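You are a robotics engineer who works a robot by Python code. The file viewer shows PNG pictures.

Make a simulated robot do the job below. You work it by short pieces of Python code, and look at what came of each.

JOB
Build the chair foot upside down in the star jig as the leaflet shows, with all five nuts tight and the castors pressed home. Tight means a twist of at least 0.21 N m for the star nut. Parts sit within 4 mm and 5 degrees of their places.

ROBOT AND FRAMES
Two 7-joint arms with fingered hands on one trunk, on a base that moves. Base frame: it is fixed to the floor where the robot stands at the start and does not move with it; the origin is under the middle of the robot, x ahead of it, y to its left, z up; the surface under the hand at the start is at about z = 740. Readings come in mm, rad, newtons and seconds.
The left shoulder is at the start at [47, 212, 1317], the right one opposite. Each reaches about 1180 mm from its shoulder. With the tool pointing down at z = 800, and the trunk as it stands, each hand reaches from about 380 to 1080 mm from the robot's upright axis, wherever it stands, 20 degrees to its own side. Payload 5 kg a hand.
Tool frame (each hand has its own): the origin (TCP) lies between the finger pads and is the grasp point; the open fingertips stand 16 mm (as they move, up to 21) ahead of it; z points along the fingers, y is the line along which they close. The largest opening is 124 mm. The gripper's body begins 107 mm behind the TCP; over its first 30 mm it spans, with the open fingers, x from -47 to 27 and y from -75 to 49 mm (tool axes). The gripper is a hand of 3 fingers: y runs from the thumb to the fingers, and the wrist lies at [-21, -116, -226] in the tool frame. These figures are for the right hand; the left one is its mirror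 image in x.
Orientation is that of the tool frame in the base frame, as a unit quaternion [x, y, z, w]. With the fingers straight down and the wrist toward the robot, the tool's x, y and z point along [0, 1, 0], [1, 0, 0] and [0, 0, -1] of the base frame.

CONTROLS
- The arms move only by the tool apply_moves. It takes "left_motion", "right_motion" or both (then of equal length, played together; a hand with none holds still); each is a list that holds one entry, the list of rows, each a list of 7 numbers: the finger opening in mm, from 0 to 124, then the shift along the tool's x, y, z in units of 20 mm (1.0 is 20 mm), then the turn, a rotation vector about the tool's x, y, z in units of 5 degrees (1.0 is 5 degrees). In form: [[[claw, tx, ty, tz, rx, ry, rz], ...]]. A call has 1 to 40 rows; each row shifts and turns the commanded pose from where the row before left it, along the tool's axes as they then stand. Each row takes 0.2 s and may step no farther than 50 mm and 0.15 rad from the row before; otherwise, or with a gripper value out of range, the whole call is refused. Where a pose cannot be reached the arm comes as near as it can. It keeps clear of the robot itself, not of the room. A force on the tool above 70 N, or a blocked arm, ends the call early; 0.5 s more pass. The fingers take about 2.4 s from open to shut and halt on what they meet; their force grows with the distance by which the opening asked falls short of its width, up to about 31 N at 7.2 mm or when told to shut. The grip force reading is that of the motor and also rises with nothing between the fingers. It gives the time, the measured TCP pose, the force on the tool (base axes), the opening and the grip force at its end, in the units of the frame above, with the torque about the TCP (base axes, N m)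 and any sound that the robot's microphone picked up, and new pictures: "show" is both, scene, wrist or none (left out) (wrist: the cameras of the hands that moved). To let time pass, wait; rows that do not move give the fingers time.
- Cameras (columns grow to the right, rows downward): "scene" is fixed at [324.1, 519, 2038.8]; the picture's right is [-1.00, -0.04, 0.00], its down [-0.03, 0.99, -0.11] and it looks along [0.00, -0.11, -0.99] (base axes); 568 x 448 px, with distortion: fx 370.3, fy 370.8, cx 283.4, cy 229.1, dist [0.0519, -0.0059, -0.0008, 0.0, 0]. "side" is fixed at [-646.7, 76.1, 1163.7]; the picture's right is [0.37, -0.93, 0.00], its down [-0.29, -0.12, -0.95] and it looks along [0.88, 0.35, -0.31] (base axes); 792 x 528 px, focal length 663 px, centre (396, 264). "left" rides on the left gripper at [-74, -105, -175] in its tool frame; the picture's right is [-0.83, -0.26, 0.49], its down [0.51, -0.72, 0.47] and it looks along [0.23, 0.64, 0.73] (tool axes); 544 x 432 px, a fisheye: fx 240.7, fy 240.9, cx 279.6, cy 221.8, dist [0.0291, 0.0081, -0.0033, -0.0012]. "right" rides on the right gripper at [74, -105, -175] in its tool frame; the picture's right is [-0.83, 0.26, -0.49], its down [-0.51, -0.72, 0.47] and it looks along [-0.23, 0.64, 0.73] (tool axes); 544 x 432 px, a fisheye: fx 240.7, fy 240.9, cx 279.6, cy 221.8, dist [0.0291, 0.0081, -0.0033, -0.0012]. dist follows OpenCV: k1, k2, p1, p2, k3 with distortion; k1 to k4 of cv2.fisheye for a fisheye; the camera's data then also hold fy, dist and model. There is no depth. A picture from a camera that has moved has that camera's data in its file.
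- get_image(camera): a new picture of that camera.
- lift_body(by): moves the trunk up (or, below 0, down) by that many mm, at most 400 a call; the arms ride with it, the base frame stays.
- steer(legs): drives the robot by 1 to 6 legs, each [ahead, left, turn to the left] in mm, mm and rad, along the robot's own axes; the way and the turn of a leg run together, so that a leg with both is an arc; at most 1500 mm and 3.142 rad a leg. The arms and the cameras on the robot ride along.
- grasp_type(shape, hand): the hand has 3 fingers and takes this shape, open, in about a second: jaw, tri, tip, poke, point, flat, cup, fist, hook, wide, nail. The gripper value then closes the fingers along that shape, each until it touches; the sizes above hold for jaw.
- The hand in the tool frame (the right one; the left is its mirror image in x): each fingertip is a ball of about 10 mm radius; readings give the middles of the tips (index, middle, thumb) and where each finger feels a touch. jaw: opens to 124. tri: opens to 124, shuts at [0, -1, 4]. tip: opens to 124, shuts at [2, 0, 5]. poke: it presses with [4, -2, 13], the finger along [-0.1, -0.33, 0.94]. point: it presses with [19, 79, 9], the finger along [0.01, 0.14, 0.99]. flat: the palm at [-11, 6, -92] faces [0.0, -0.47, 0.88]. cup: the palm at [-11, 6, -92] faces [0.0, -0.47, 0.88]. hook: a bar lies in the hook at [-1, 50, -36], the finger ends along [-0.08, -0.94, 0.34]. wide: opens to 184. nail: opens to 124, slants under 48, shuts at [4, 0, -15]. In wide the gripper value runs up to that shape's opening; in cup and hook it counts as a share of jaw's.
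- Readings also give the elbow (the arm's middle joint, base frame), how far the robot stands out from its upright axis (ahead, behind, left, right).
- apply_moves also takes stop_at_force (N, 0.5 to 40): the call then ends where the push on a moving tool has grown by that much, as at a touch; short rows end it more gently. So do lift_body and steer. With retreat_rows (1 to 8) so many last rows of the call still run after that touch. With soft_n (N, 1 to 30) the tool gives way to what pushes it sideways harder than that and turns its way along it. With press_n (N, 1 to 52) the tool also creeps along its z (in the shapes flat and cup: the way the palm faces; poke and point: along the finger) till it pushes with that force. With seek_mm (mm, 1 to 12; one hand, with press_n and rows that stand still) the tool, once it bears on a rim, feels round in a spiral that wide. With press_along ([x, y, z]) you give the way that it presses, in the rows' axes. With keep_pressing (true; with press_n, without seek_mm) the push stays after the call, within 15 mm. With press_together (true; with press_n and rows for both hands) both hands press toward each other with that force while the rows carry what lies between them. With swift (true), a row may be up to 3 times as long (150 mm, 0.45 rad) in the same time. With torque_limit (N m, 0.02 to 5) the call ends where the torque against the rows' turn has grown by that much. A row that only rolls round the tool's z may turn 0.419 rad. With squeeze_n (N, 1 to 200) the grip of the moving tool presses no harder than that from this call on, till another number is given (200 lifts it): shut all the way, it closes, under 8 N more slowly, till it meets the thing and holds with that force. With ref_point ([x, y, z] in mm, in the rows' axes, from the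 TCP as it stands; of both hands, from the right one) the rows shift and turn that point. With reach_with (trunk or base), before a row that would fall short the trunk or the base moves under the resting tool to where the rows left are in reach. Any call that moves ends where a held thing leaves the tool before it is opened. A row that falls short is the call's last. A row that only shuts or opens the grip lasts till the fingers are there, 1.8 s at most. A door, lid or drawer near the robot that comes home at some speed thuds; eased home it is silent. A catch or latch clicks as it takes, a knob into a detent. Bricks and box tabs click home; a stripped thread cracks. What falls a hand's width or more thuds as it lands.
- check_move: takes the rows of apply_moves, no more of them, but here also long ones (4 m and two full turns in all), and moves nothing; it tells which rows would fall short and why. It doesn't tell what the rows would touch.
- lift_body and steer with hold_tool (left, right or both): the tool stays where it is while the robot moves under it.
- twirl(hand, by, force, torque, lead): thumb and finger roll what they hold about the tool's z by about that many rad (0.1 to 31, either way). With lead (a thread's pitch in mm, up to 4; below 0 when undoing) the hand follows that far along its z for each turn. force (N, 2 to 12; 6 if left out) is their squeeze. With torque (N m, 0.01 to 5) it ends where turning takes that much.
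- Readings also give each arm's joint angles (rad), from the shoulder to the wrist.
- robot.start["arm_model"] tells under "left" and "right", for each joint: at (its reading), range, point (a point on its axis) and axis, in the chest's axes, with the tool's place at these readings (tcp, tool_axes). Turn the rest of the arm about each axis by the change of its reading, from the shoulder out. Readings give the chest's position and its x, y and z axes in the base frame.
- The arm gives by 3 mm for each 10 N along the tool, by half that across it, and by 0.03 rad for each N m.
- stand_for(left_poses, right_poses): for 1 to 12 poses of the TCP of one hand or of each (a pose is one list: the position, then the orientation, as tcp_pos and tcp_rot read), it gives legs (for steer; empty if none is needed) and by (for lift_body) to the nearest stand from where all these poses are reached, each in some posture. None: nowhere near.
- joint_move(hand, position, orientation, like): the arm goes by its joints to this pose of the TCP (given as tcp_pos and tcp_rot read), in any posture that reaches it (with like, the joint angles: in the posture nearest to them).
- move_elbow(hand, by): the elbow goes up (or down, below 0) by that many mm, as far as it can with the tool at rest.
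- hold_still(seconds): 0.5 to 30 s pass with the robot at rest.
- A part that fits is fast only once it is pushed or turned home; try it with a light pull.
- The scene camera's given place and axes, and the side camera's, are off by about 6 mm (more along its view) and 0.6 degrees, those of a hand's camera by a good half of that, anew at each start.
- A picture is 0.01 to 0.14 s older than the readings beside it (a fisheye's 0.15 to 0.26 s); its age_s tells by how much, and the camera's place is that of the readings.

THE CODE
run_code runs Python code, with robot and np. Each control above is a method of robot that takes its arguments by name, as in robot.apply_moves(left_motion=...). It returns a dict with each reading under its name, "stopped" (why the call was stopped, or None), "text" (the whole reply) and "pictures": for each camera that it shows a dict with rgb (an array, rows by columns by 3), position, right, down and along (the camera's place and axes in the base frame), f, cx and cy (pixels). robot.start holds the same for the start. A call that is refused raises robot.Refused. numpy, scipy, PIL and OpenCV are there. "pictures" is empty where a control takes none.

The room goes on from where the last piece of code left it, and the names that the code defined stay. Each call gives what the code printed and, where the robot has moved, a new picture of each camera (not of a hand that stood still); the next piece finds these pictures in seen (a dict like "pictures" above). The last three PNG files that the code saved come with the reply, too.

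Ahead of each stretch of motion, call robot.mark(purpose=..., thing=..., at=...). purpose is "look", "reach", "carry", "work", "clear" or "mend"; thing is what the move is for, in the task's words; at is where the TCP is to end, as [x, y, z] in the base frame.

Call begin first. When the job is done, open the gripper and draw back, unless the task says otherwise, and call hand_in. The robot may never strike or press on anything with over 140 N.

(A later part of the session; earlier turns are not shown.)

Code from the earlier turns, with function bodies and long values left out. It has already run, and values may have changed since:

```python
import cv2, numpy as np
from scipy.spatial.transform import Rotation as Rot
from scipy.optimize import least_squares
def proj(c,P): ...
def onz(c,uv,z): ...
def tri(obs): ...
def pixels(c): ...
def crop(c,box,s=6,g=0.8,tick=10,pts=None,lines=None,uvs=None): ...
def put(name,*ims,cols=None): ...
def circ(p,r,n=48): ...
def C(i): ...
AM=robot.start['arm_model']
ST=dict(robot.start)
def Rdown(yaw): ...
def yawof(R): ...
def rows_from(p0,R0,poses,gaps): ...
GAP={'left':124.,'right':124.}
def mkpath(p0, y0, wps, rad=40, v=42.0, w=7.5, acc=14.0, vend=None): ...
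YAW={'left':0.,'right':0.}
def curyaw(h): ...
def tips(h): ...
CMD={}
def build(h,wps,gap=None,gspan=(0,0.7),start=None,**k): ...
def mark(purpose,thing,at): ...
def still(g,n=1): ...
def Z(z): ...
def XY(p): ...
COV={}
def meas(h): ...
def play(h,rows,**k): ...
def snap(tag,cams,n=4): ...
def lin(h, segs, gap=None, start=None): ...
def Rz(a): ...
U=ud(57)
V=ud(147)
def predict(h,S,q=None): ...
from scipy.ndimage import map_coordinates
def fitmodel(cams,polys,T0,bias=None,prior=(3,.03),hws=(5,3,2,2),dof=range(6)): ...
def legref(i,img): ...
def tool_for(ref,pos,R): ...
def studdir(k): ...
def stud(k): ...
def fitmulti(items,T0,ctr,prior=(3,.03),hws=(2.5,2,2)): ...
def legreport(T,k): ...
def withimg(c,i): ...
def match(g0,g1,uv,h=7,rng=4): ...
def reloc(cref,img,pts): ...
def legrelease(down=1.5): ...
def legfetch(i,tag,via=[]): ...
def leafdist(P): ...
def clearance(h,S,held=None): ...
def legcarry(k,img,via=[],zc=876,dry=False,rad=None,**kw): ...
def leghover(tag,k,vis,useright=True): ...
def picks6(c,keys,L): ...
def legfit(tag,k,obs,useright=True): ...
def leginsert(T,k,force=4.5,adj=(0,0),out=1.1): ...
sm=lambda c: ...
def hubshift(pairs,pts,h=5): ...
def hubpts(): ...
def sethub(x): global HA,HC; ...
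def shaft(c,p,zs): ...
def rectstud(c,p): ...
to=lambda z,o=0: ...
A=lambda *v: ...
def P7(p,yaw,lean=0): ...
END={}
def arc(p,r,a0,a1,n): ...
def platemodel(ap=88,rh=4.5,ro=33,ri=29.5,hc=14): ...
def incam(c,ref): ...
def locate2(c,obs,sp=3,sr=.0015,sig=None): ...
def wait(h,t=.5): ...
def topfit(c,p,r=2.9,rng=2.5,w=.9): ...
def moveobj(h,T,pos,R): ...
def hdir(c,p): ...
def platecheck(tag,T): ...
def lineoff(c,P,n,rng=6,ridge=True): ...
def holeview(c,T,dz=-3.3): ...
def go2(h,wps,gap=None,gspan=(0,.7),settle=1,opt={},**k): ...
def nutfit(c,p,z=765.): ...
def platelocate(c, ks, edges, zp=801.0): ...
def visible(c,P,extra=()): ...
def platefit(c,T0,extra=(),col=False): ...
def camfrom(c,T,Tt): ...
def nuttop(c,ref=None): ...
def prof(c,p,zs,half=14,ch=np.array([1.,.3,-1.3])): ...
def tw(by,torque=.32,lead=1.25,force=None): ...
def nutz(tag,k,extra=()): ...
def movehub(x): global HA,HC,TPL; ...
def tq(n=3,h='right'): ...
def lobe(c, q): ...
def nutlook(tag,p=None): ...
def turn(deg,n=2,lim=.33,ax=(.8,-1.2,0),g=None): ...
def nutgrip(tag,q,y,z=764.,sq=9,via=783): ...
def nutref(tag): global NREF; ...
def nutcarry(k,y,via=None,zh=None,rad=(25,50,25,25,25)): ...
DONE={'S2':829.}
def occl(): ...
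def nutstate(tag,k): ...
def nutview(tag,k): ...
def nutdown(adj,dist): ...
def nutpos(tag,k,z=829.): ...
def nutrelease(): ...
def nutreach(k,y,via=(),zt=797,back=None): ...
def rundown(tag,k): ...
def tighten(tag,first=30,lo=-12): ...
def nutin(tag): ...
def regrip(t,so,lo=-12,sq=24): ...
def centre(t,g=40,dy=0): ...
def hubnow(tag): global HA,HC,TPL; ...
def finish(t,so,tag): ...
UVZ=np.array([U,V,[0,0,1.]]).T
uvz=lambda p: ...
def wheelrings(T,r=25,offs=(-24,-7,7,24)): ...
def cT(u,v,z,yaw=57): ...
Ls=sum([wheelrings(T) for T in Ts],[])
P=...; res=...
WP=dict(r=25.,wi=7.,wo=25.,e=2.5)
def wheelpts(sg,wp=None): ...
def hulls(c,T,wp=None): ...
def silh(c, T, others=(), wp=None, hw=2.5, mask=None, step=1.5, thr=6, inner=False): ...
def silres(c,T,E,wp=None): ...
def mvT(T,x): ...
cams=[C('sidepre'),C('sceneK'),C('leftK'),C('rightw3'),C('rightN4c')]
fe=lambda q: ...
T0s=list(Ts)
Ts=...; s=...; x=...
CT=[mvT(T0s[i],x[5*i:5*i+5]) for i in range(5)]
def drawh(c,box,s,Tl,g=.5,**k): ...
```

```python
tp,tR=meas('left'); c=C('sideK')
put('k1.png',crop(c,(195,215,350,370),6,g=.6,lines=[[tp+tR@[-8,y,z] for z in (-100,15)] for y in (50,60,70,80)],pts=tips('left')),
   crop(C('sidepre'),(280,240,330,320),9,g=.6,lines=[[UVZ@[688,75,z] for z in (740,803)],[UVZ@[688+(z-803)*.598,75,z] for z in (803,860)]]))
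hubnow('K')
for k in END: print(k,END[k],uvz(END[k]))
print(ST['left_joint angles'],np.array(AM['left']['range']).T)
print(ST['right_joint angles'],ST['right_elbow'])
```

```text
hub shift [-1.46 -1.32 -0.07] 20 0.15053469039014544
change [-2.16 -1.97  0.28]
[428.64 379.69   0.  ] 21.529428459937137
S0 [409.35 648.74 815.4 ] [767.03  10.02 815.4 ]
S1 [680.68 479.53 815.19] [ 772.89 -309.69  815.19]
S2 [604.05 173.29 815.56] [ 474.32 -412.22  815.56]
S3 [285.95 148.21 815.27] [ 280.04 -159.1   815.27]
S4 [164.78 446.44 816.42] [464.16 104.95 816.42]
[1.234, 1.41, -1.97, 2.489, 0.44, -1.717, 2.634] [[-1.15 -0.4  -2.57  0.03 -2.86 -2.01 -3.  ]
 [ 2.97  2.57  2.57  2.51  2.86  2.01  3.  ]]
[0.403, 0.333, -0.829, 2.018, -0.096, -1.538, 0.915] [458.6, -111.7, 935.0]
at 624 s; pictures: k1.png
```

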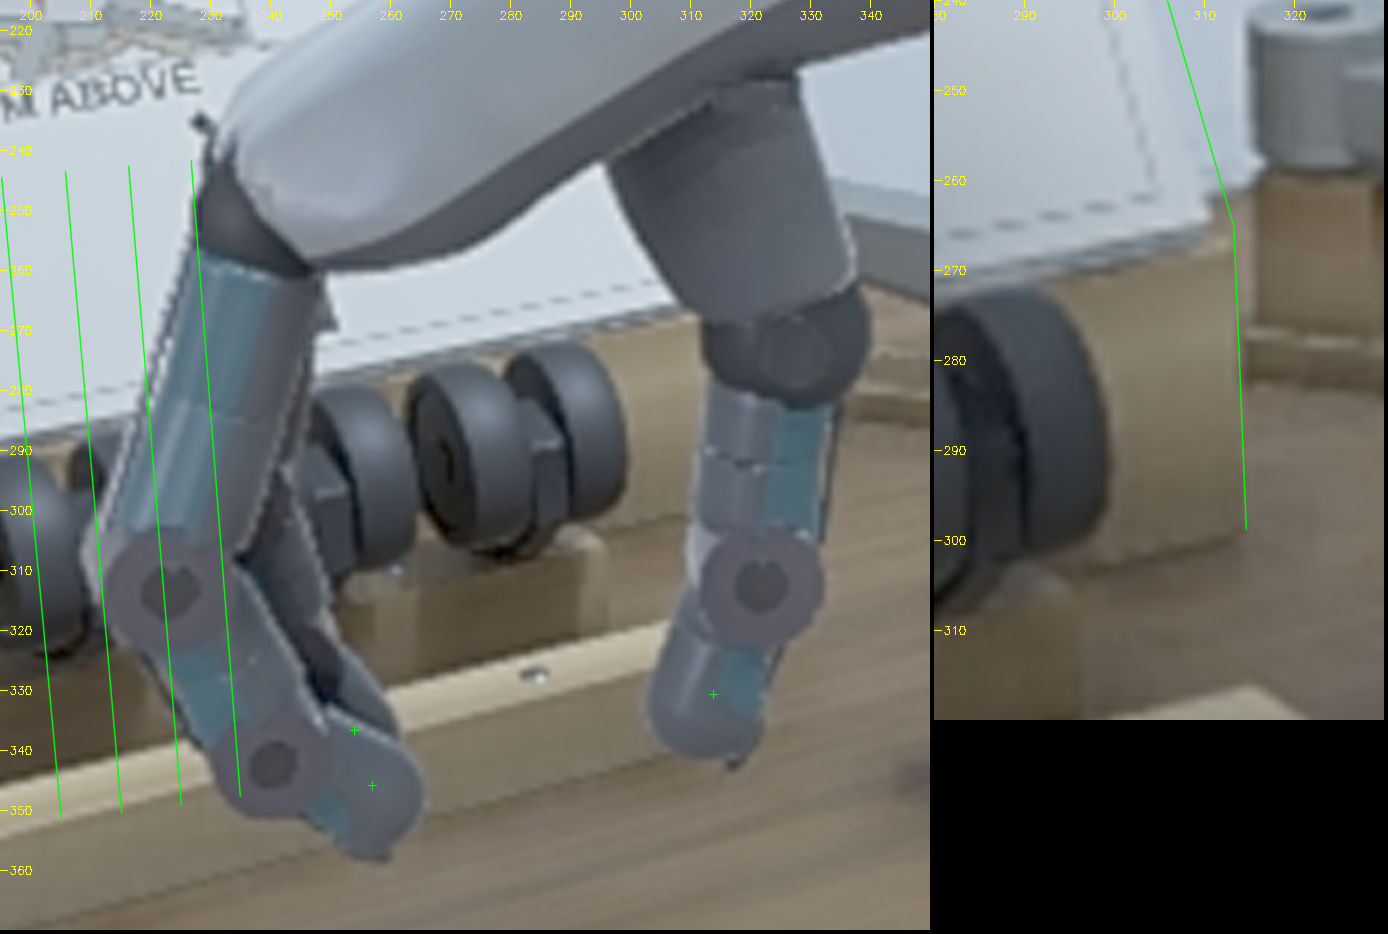

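```python
def Rp(yaw,pitch): return Rdown(yaw)@Rot.from_euler('x',pitch,degrees=True).as_matrix()
def pitchof(R): return np.degrees(np.arcsin(-R[2,1]))
def buildp(h,wps,pitch,gap=None,gspan=(0,.7),pspan=(0,.7),dR=None,start=None,y0=None,**k):
    p0,R0=start or CMD[h]; y0=YAW[h] if y0 is None else y0; y0+=(yawof(R0)-y0+180)%360-180
    S=mkpath(p0,y0,wps,**k); n=len(S); g0=GAP[h]; g1=g0 if gap is None else gap; fr=(np.arange(n)+1)/n
    f=np.clip((fr-gspan[0])/(gspan[1]-gspan[0]),0,1); fp=np.clip((fr-pspan[0])/(pspan[1]-pspan[0]),0,1)
    A0=Rdown(y0).T@R0; A1=Rot.from_euler('x',pitch,degrees=True).as_matrix() if dR is None else dR; w=Rot.from_matrix(A1@A0.T).as_rotvec()
    return rows_from(p0,R0,[(s[:3],Rdown(s[3])@Rot.from_rotvec(w*a).as_matrix()@A0) for s,a in zip(S,fp)],g0+(g1-g0)*f),S
def gop(h,wps,pitch,gap=None,settle=2,opt={},dry=False,**k):
    rows,S=buildp(h,wps,pitch,gap,**k); rows=rows+still(rows[-1][0],settle)
    t=robot.check_move(**{h+'_motion':[rows[:40]]})['text']
    if dry: print(len(rows),t); return S
    if 'every row is in reach' not in t: raise RuntimeError(t)
    YAW[h]=S[-1,3]; return play(h,rows,**opt)
print(pitchof(Rp(57,-10)),Rp(57,-10)[:,2])
nutrelease()
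p=CMD['right'][0]; park=UVZ@[560,-600,800]
mark('clear','star nut',park)
w=[(XY(p)+Z(880),YAW['right']),(UVZ@[560,-530,875],95),(park,100)]
rows,S=build('right',w); print([np.round(uvz(e[1])).tolist() for e in predict('right',S)][::2])
go2('right',w,acc=12,rad=[25,50,50])
print(uvz(ST['right_elbow']),ST['stands out'])
snap('R',['right','side','scene'],n=8); hubnow('R')
put('k1.png',crop(C('sideR'),(340,225,620,360),6))
```

```text
-10.0 [ 0.09  0.15 -0.98]
right t 625.7 pos [362.6 395.3 828.5] yaw 53.89 tilt [0.25 0.04] F [-0.5, 0.3, 0.0] T [-0.04, 0.0, 0.01] gap 40.2 grip 0.0 stopped None
    left_mean force: [0.14, 0.12, 0.03] | right_mean force: [0.28, 0.96, -0.87] | right joints allow a turn about the tool's z of: [1.396, -4.538]
    cmd [361.95 396.28 828.74] 53.89 innov [ 0.16 -0.97  0.56] [ 0.14  0.06 -0.09]
[[157.0, -441.0, 935.0], [163.0, -477.0, 950.0], [142.0, -563.0, 987.0], [118.0, -641.0, 1042.0], [96.0, -701.0, 1108.0], [83.0, -741.0, 1173.0], [77.0, -757.0, 1209.0], [77.0, -750.0, 1192.0], [78.0, -745.0, 1181.0]]
right t 629.7 pos [807.6 142.2 799.3] yaw 99.76 tilt [0.09 0.24] F [-0.3, -0.3, 1.3] T [-0.03, 0.01, 0.01] gap 39.5 grip 0.0 stopped None
    right joints allow a turn about the tool's z of: [2.618, -2.618]
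    cmd [807.64 142.21 799.58] 99.76 innov [-1.21 -0.87 -0.82] [ 0.21 -0.01 -0.31]
[  74.33 -739.64 1171.4 ] [612.0, 260.0, 760.0, 737.0]
hub shift [-1.52 -1.42 -0.17] 23 0.11401778918518414
change [-0.06 -0.11 -0.1 ]
[428.58 379.59   0.  ] 21.433372343772714
at 630 s; pictures: scene, right, side, k1.png
```

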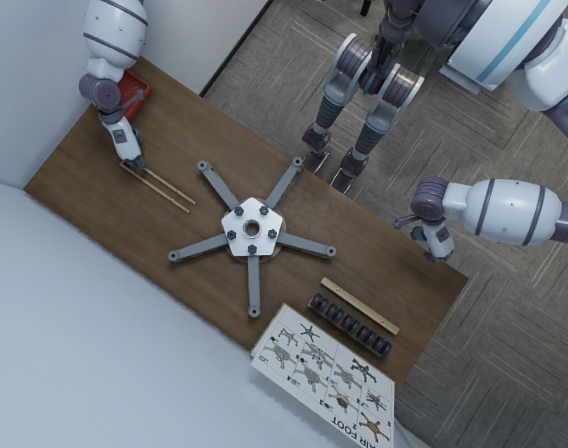

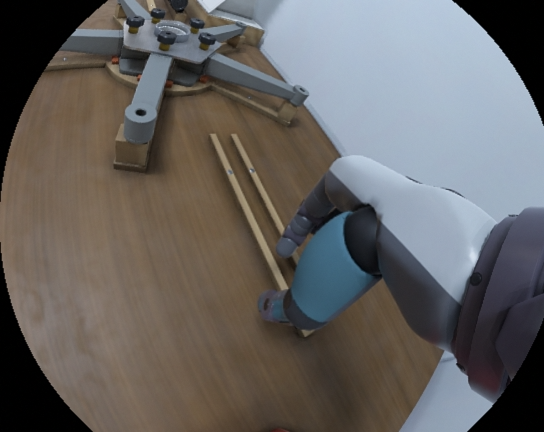

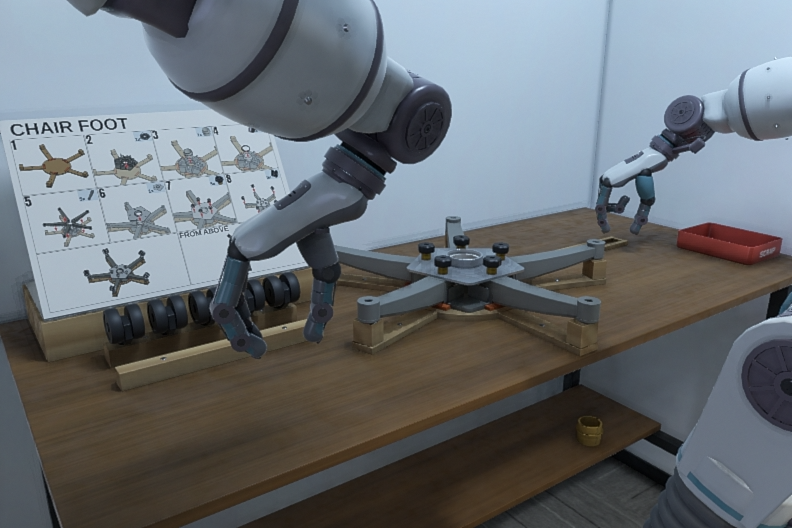

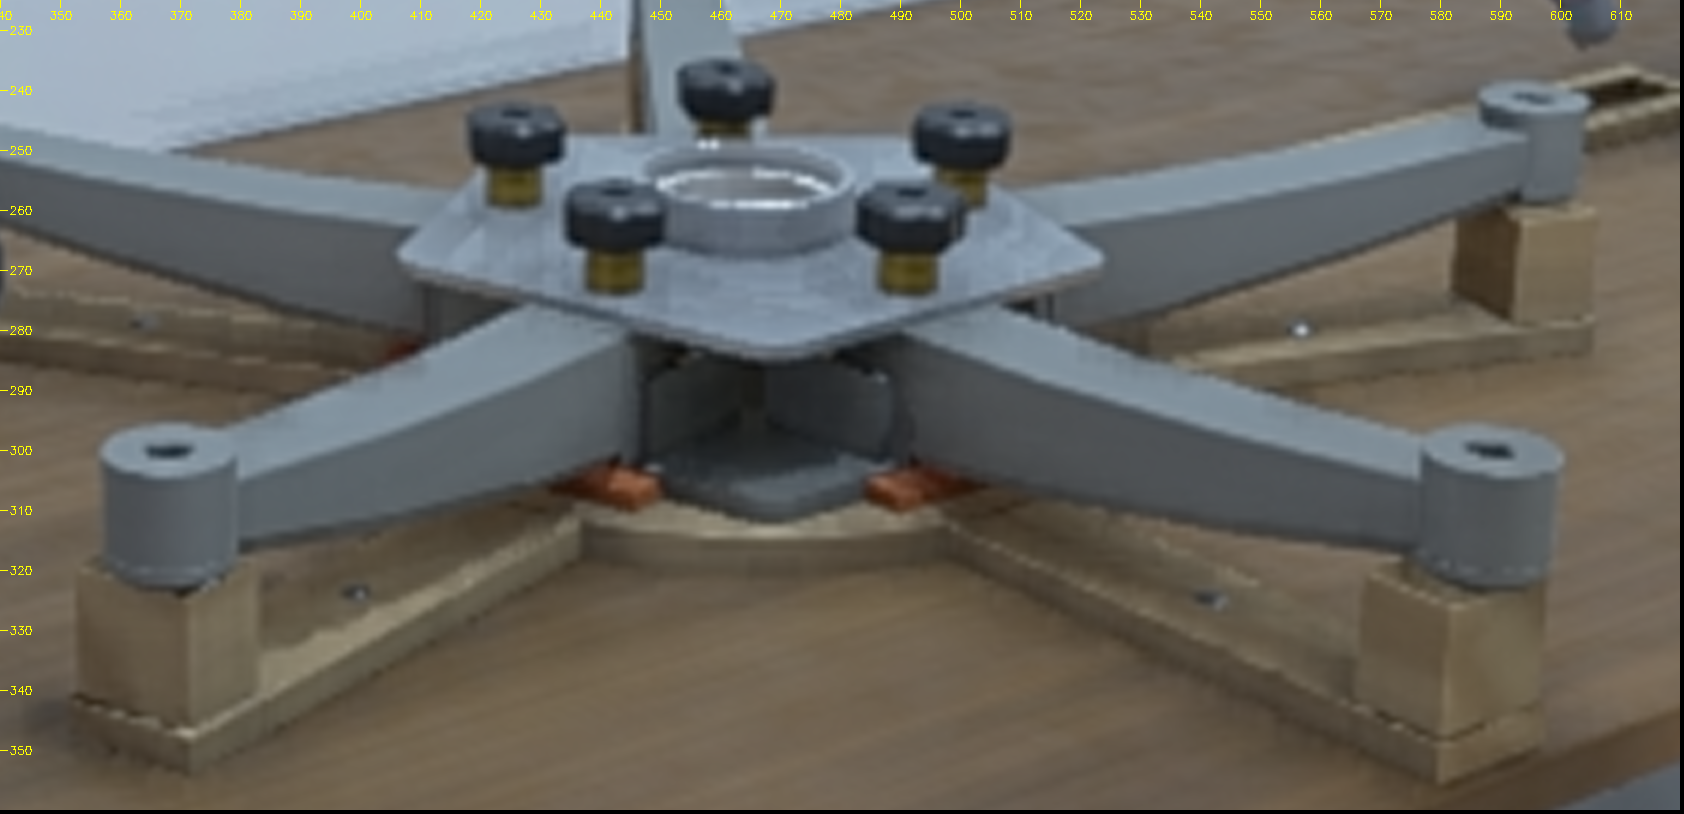

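```python
CG=np.array([1.5,-1.0,4.3]); PIT=-10
def ctool(T,pit=PIT):
    y=np.degrees(np.arctan2(T[1][1,0],T[1][0,0])); R=Rp(y,pit); return T[0]-R@CG,y
CMD['left']=meas('left'); COV['left']=np.diag([1.]*3+[.002**2]*3); curyaw('left')
tg,y=ctool(CT[0]); y=57
p=CMD['left'][0]; w=[(tg+Z(75)-U*45,y+6),(tg+Z(48)-U*4,y)]
S=gop('left',w,PIT,gap=62,dry=True,acc=11)
print([np.round(uvz(e[1])).tolist() for e in predict('left',S)][::2])
mark('reach','castor',tg)
gop('left',w,PIT,gap=62,acc=11)
print(uvz(ST['left_elbow']),ST['left_joint angles'],ST['left_fingertips'])
snap('C0a',['left','side'],n=8)
c=C('leftC0a'); put('k1.png',drawh(c,(180,200,360,360),6,CT[:2],pts=tips('left')),drawh(C('sideC0a'),(230,180,340,330),6,CT[:1]))
```

```text
17 every row is in reach
left fingertips at the last pose, as now bent (base frame): [[222.0, 630.0, 849.0], [201.0, 644.0, 849.0], [181.0, 584.0, 840.0]]
[[108.0, 577.0, 1305.0], [118.0, 574.0, 1295.0], [144.0, 564.0, 1282.0], [169.0, 554.0, 1272.0], [194.0, 543.0, 1264.0], [222.0, 528.0, 1258.0], [243.0, 515.0, 1249.0], [248.0, 509.0, 1243.0]]
left t 633.2 pos [198.7 608.  849.5] yaw 56.97 tilt [5.21 8.34] F [0.5, 0.7, -1.3] T [0.01, 0.03, 0.02] gap 60.7 grip 0.1 stopped None
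    left_mean force: [0.65, 0.27, 0.01] | right_mean force: [0.69, 0.03, 0.23] | left joints allow a turn about the tool's z of: [5.76, -1.92]
    cmd [198.31 608.62 849.94] 56.97 innov [ 1.12 -1.59  0.3 ] [0.04 0.15 0.02]
[ 275.22  505.8  1288.7 ] [1.452, 1.035, -2.012, 1.998, 0.127, -0.904, 1.712] [[-9.0, 40.5, 4.3], [15.9, 40.3, 5.3], [-0.3, -41.5, 3.7]]
at 633 s; pictures: scene, left, side, k1.png
```

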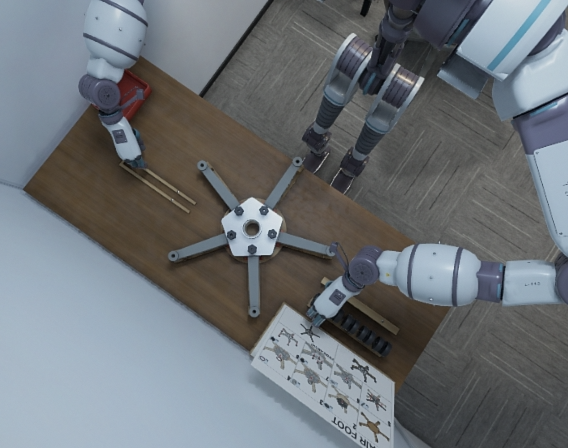

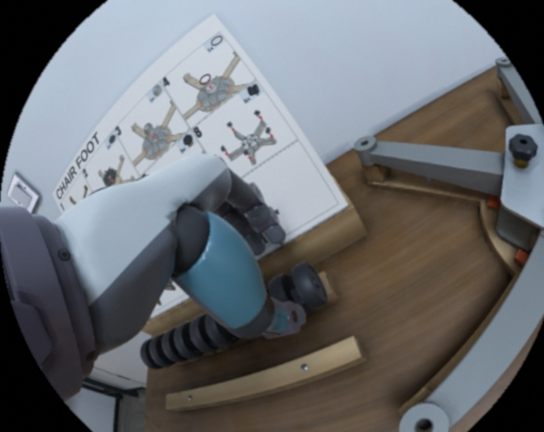

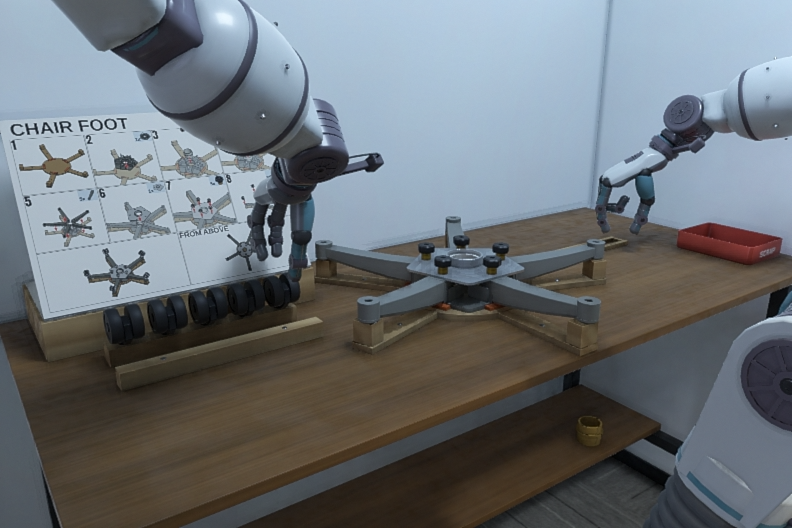

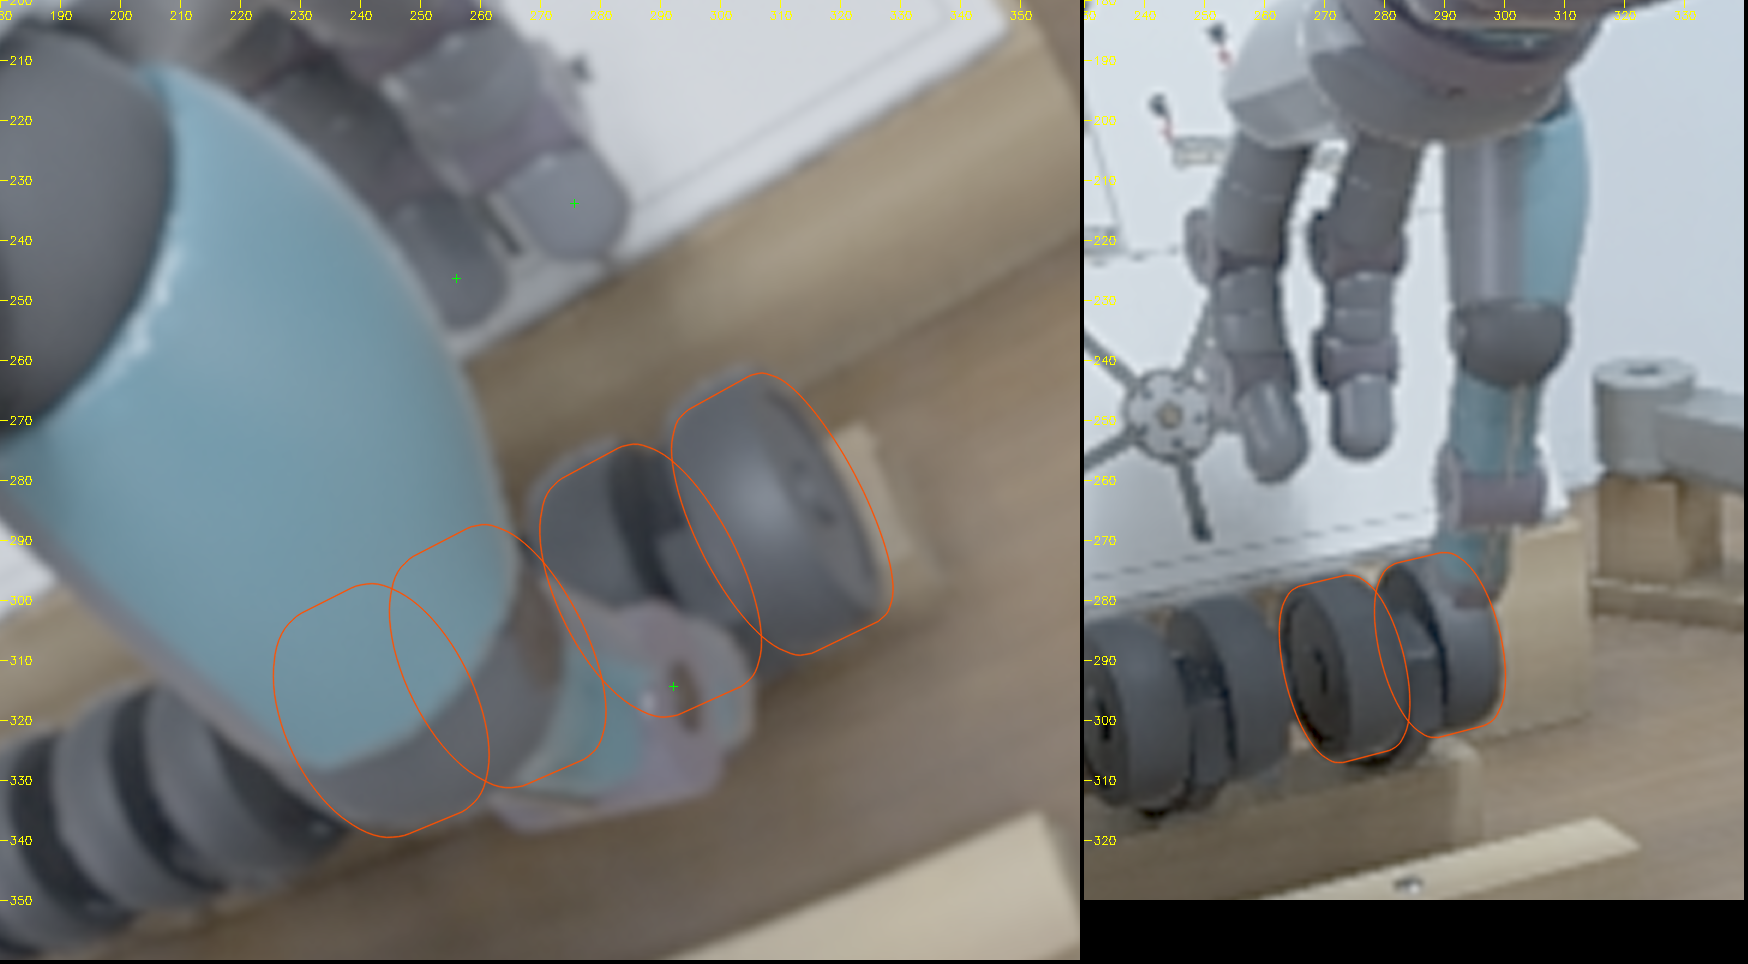

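```python
LPOLY=np.array([(0,140),(235,140),(283,218),(288,244),(270,252),(262,256),(268,275),(272,297),(296,298),(309,316),(303,338),(262,342),(235,342),(180,295),(0,420)],np.int32)
lmask=lambda q: cv2.pointPolygonTest(LPOLY,(float(q[0]),float(q[1])),True)<-2
def castfit(c,T,others=(),dof=(0,1),prior=(3,3,3,.05,.05),hws=(3.5,2,1.5),mask=lmask):
    x=np.zeros(5); dof=list(dof)
    for hw in hws:
        E=silh(c,mvT(T,x),others,None,hw,mask)
        def f(y):
            z=np.zeros(5); z[dof]=y; return np.r_[silres(c,mvT(T,z),E)/.3,z/np.array(prior)]
        s=least_squares(f,x[dof],loss='cauchy',x_scale=np.array([1,1,1,.03,.03])[dof]); x[dof]=s.x
    print('castor fit n',len(E),'med %.2f'%(np.median(np.abs(s.fun[:-5]))*.3),'shift uvz',uvz(x[:3]),np.degrees(x[3:])); return mvT(T,x)
c=C('leftC0a'); T=castfit(c,(CT[0][0]+Z(1.5),CT[0][1]),[CT[1]],dof=(0,1,4))
def castgrip(T,y=57):
    R_=Rp(y,PIT); tg=T[0]-R_@CG
    rows=lin('left',[(tg+Z(26),R_,1),(tg+Z(8),R_,1),(tg,R_,1)])
    r=play('left',rows,stop_at_force=4)
    if r['stopped']: return False
    play('left',still(30,1)+still(30,2),squeeze_n=200); print(ST['left_fingertips']); return True
T=((T[0]+CT[0][0]+Z(1.5))/2,T[1])
ok=castgrip(T)
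snap('C0b',['left','side'],n=8)
c=C('leftC0b'); put('k1.png',drawh(c,(220,210,350,345),7,[T],pts=tips('left')),drawh(C('sideC0b'),(240,230,330,330),9,CT[:1]))
```

```text
castor fit n 61 med 0.13 shift uvz [-0.21  1.72  0.  ] [0.   0.52]
left t 635.6 pos [198.8 613.4 802.6] yaw 57.09 tilt [5.31 8.32] F [-0.5, 0.0, -0.3] T [0.01, 0.01, -0.03] gap 60.7 grip 0.0 stopped None
    left joints allow a turn about the tool's z of: [5.76, -2.094]
    cmd [198.77 613.56 802.87] 57.09 innov [-0.33  0.05 -1.01] [-0.03  0.08  0.12]
left t 637.0 pos [198.8 613.8 802.7] yaw 57.12 tilt [5.13 8.13] F [-0.3, -0.3, 0.3] T [-0.08, 0.04, 0.02] gap 38.6 grip 31.3 stopped None
    left_mean force: [0.22, 0.32, 0.26] | left_touch: [[-8.6, 22.4, 4.2], [15.6, 22.2, 5.2], [-0.4, -24.3, 3.3]] | right_mean force: [0.13, -0.15, -0.2] | left joints allow a turn about the tool's z of: [5.76, -2.094]
    cmd [198.78 613.45 802.54] 57.12 innov [ 0.11 -0.3  -0.85] [-0.2   0.23  0.05]
[[-9.8, 29.2, 4.7], [14.7, 29.8, 5.5], [0.0, -30.5, 3.3]]
at 637 s; pictures: scene, left, side, k1.png
```

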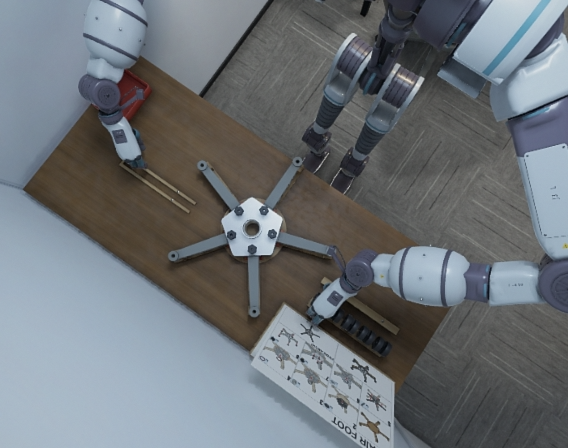

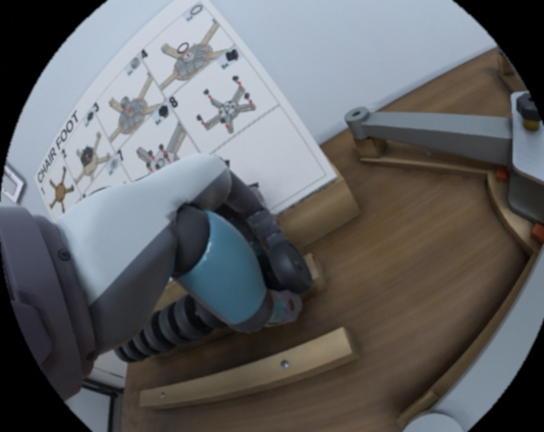

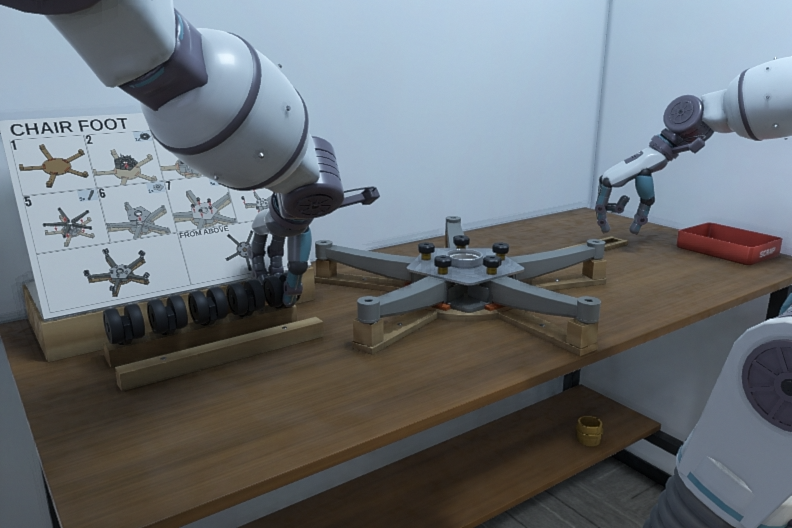

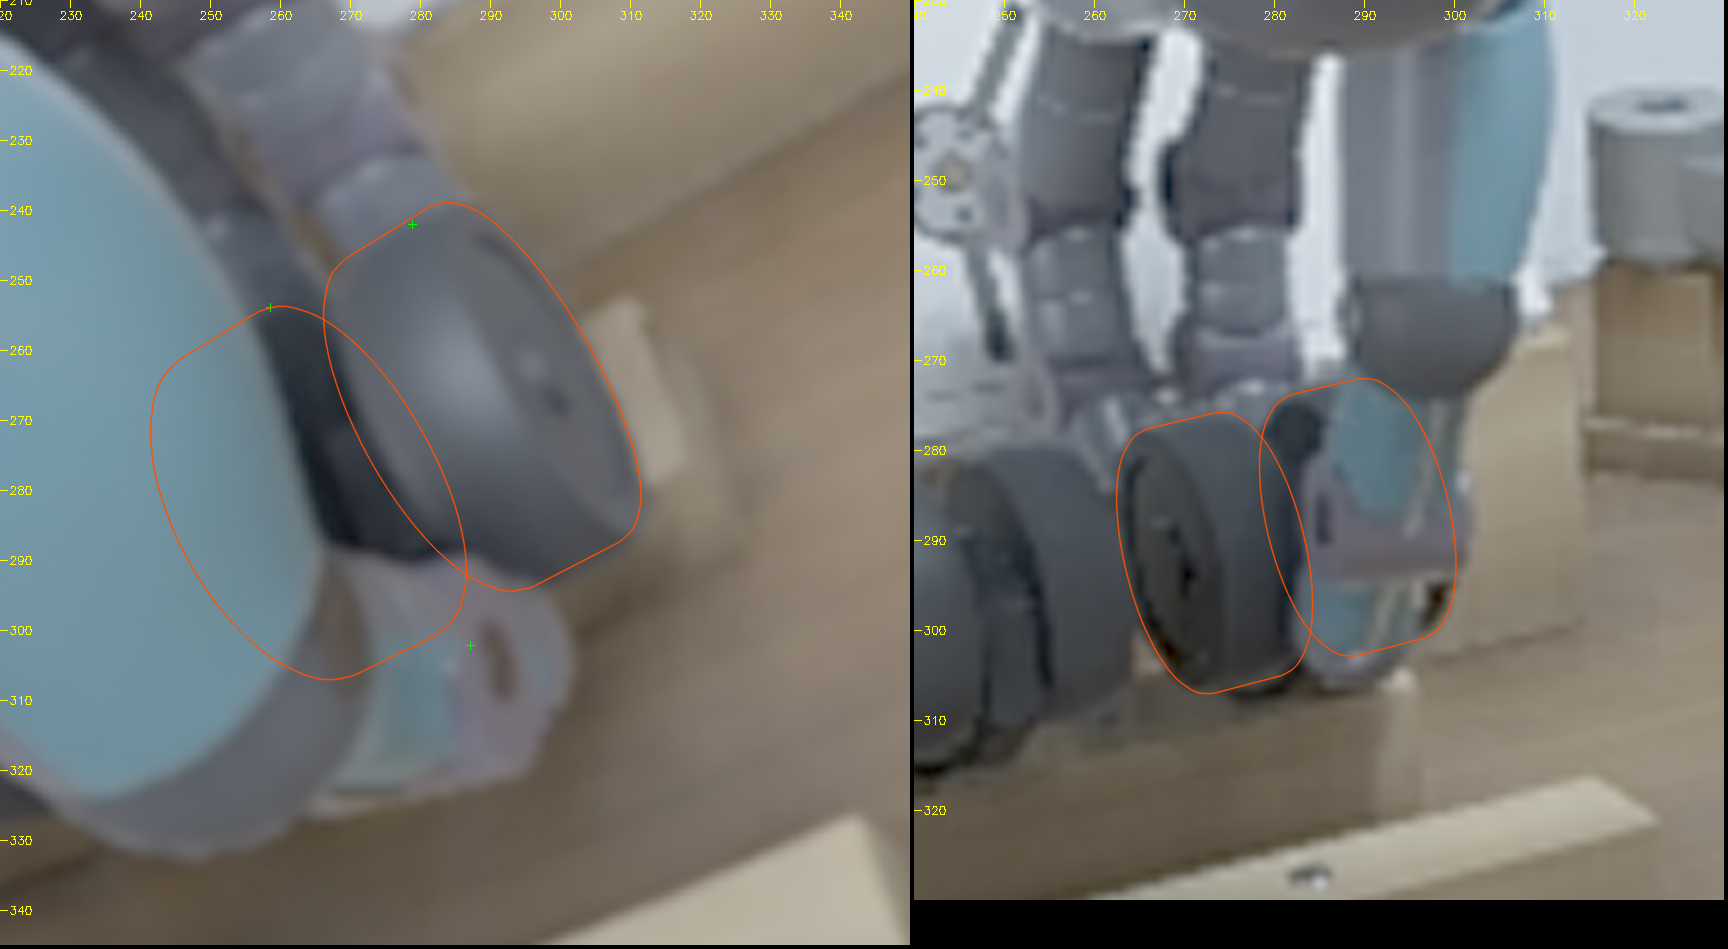

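```python
mark('carry','castor',END['S2']+Z(40))
def castlift(n=(6,16,30,44)):
    p,R=CMD['left']; return play('left',lin('left',[(p+Z(z),R,1) for z in n])+still(30,1),stop_at_force=12)
castlift()
snap('C0c',['left','side','right'],n=8)
c=C('leftC0c'); tp,tR=c['tool']; T=(tp+tR@CG,Rz(57))
LPOLY2=np.array([(0,140),(235,140),(283,218),(288,238),(266,250),(262,256),(268,275),(272,288),(296,290),(305,310),(299,326),(262,335),(235,338),(180,295),(0,420)],np.int32)
lmask2=lambda q: cv2.pointPolygonTest(LPOLY2,(float(q[0]),float(q[1])),True)<-1.5
Th=castfit(c,T,dof=(0,1,2,3,4),prior=(1.5,1.5,1.5,.02,.02),mask=lmask2); print('in tool',tR.T@(Th[0]-tp))
put('k1.png',drawh(c,(240,220,330,320),8,[Th]),drawh(C('sideC0c'),(250,235,315,315),12,[Th],lines=[circ(Th[0]+Th[1]@[16,0,z],5) for z in (-32,-52)]))
```

```text
left t 639.4 pos [199.4 613.3 847. ] yaw 57.13 tilt [5.27 8.2 ] F [-0.7, 0.0, -1.3] T [-0.02, -0.01, -0.01] gap 36.8 grip 30.0 stopped None
    left_touch: [[-9.4, 22.1, 2.8], [16.7, 22.3, 3.5], [-0.2, -24.7, 4.0]] | left joints allow a turn about the tool's z of: [5.76, -2.094]
    cmd [199.01 613.43 846.6 ] 57.13 innov [ 0.86 -0.09  0.23] [-0.06  0.    0.01]
castor fit n 43 med 0.13 shift uvz [-1.81 -0.44  2.05] [-0.1   0.81]
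in tool [ 1.07 -2.43  1.97]
at 639 s; pictures: scene, left, side, k1.png
```

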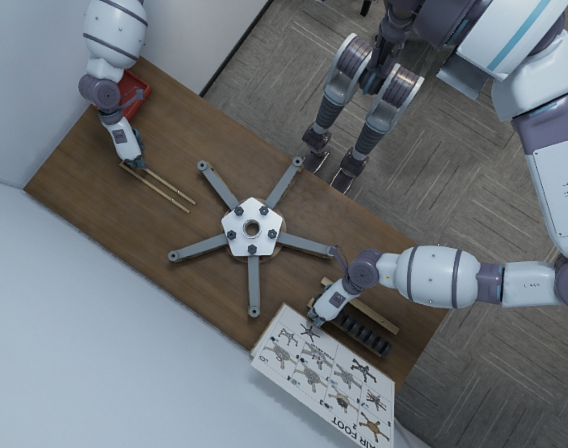

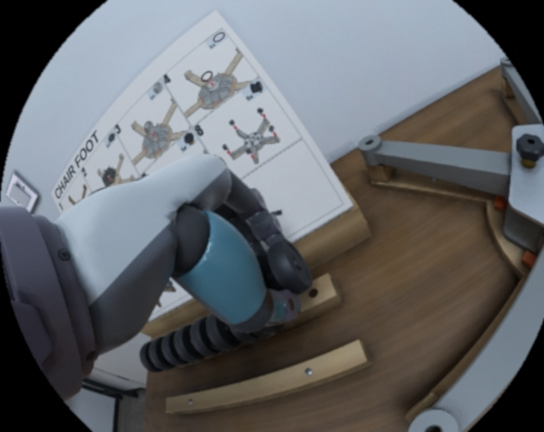

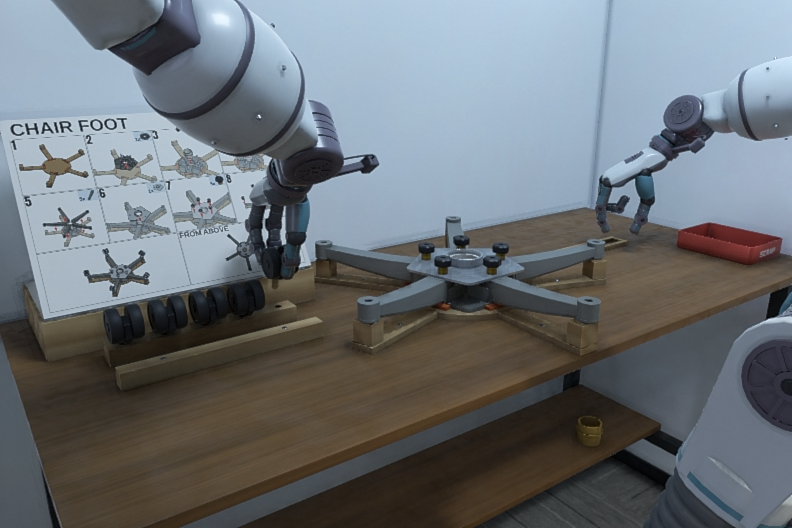

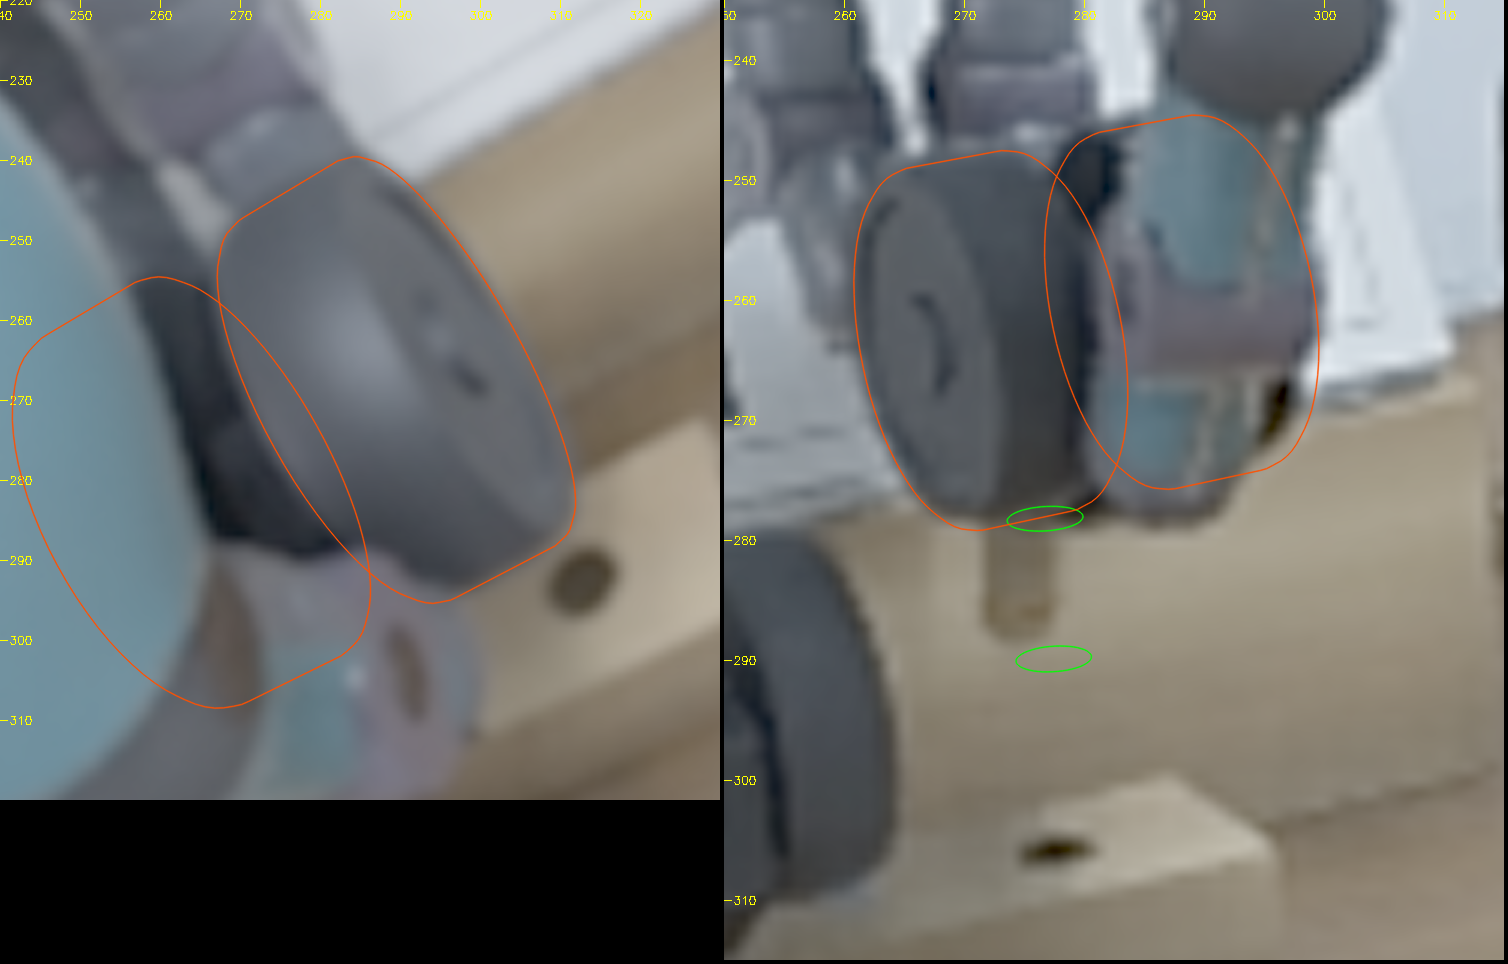

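```python
CIN=(tR.T@(Th[0]-tp))
def castcarry(k,y,tip,pit=0,via=None,zc=925,gapz=9,dR=None):
    p=CMD['left'][0]; R_=Rp(y,pit) if dR is None else Rdown(y)@dR; tg=END[k]+Z(1.5+gapz)-R_@tip; d=XY(tg-p); L=np.linalg.norm(d); d/=L; y0=YAW['left']
    w=[(XY(p)+Z(zc)-U*12+d*min(50,.2*L),y0+(y-y0)*.1)]+(via or [])+[(XY(tg)-d*25+Z(zc-5),y),(tg,y)]
    S=gop('left',w,pit,dry=True,acc=11,rad=[35,60,25,25],pspan=(.15,.8),dR=dR); print(clearance('left',S),[np.round(uvz(e[1])).tolist() for e in predict('left',S)][::4])
    return gop('left',w,pit,acc=11,rad=[35,60,25,25],pspan=(.15,.8),dR=dR)
castcarry('S2',35,np.array([1.1,14.,57.]))
print(uvz(ST['left_elbow']),ST['left_joint angles'])
snap('C0d',['left','side','right','scene'],n=8)
def holeviews(tag,k,lines=None,up=18):
    ims=[]
    for cn,h,s in (('side',26,15),('right',34,11.5)):
        c=C(cn+tag); u,v=np.round(proj(c,END[k]+Z(up)))
        if 0<u<c['rgb'].shape[1] and 0<v<c['rgb'].shape[0]: ims.append(crop(c,(u-h,v-h,u+h,v+h),s,g=.6,lines=lines))
    return ims
put('k1.png',*holeviews('C0d','S2',[circ(END['S2'],5.5)]))
```

```text
22 every row is in reach
left fingertips at the last pose, as now bent (base frame): [[619.0, 173.0, 878.0], [606.0, 194.0, 878.0], [566.0, 146.0, 880.0]]
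{'hand': 34, 'arm': 208, 'wall': 199} [[292.0, 498.0, 1308.0], [307.0, 486.0, 1306.0], [387.0, 389.0, 1253.0], [441.0, 255.0, 1207.0], [451.0, 117.0, 1174.0]]
left t 644.0 pos [592.6 162.7 883.7] yaw 34.97 tilt [0.36 0.2 ] F [0.1, -0.2, -1.1] T [0.0, 0.0, 0.02] gap 36.2 grip 26.3 stopped None
    left_mean force: [0.07, -0.14, -0.83] | left_touch: [[-9.1, 21.0, 3.8], [15.3, 22.2, 3.5], [0.3, -25.5, 2.8]] | right_mean force: [0.02, -0.05, -0.05] | left joints allow a turn about the tool's z of: [1.222, -1.745]
    cmd [592.73 163.63 883.49] 34.97 innov [ 0.14 -1.06  0.75] [ 0.16 -0.35 -0.  ]
[ 465.4    69.01 1218.7 ] [1.408, -0.014, -1.89, 1.794, 0.525, -1.361, 1.667]
at 644 s; pictures: scene, left, side, k1.png
```

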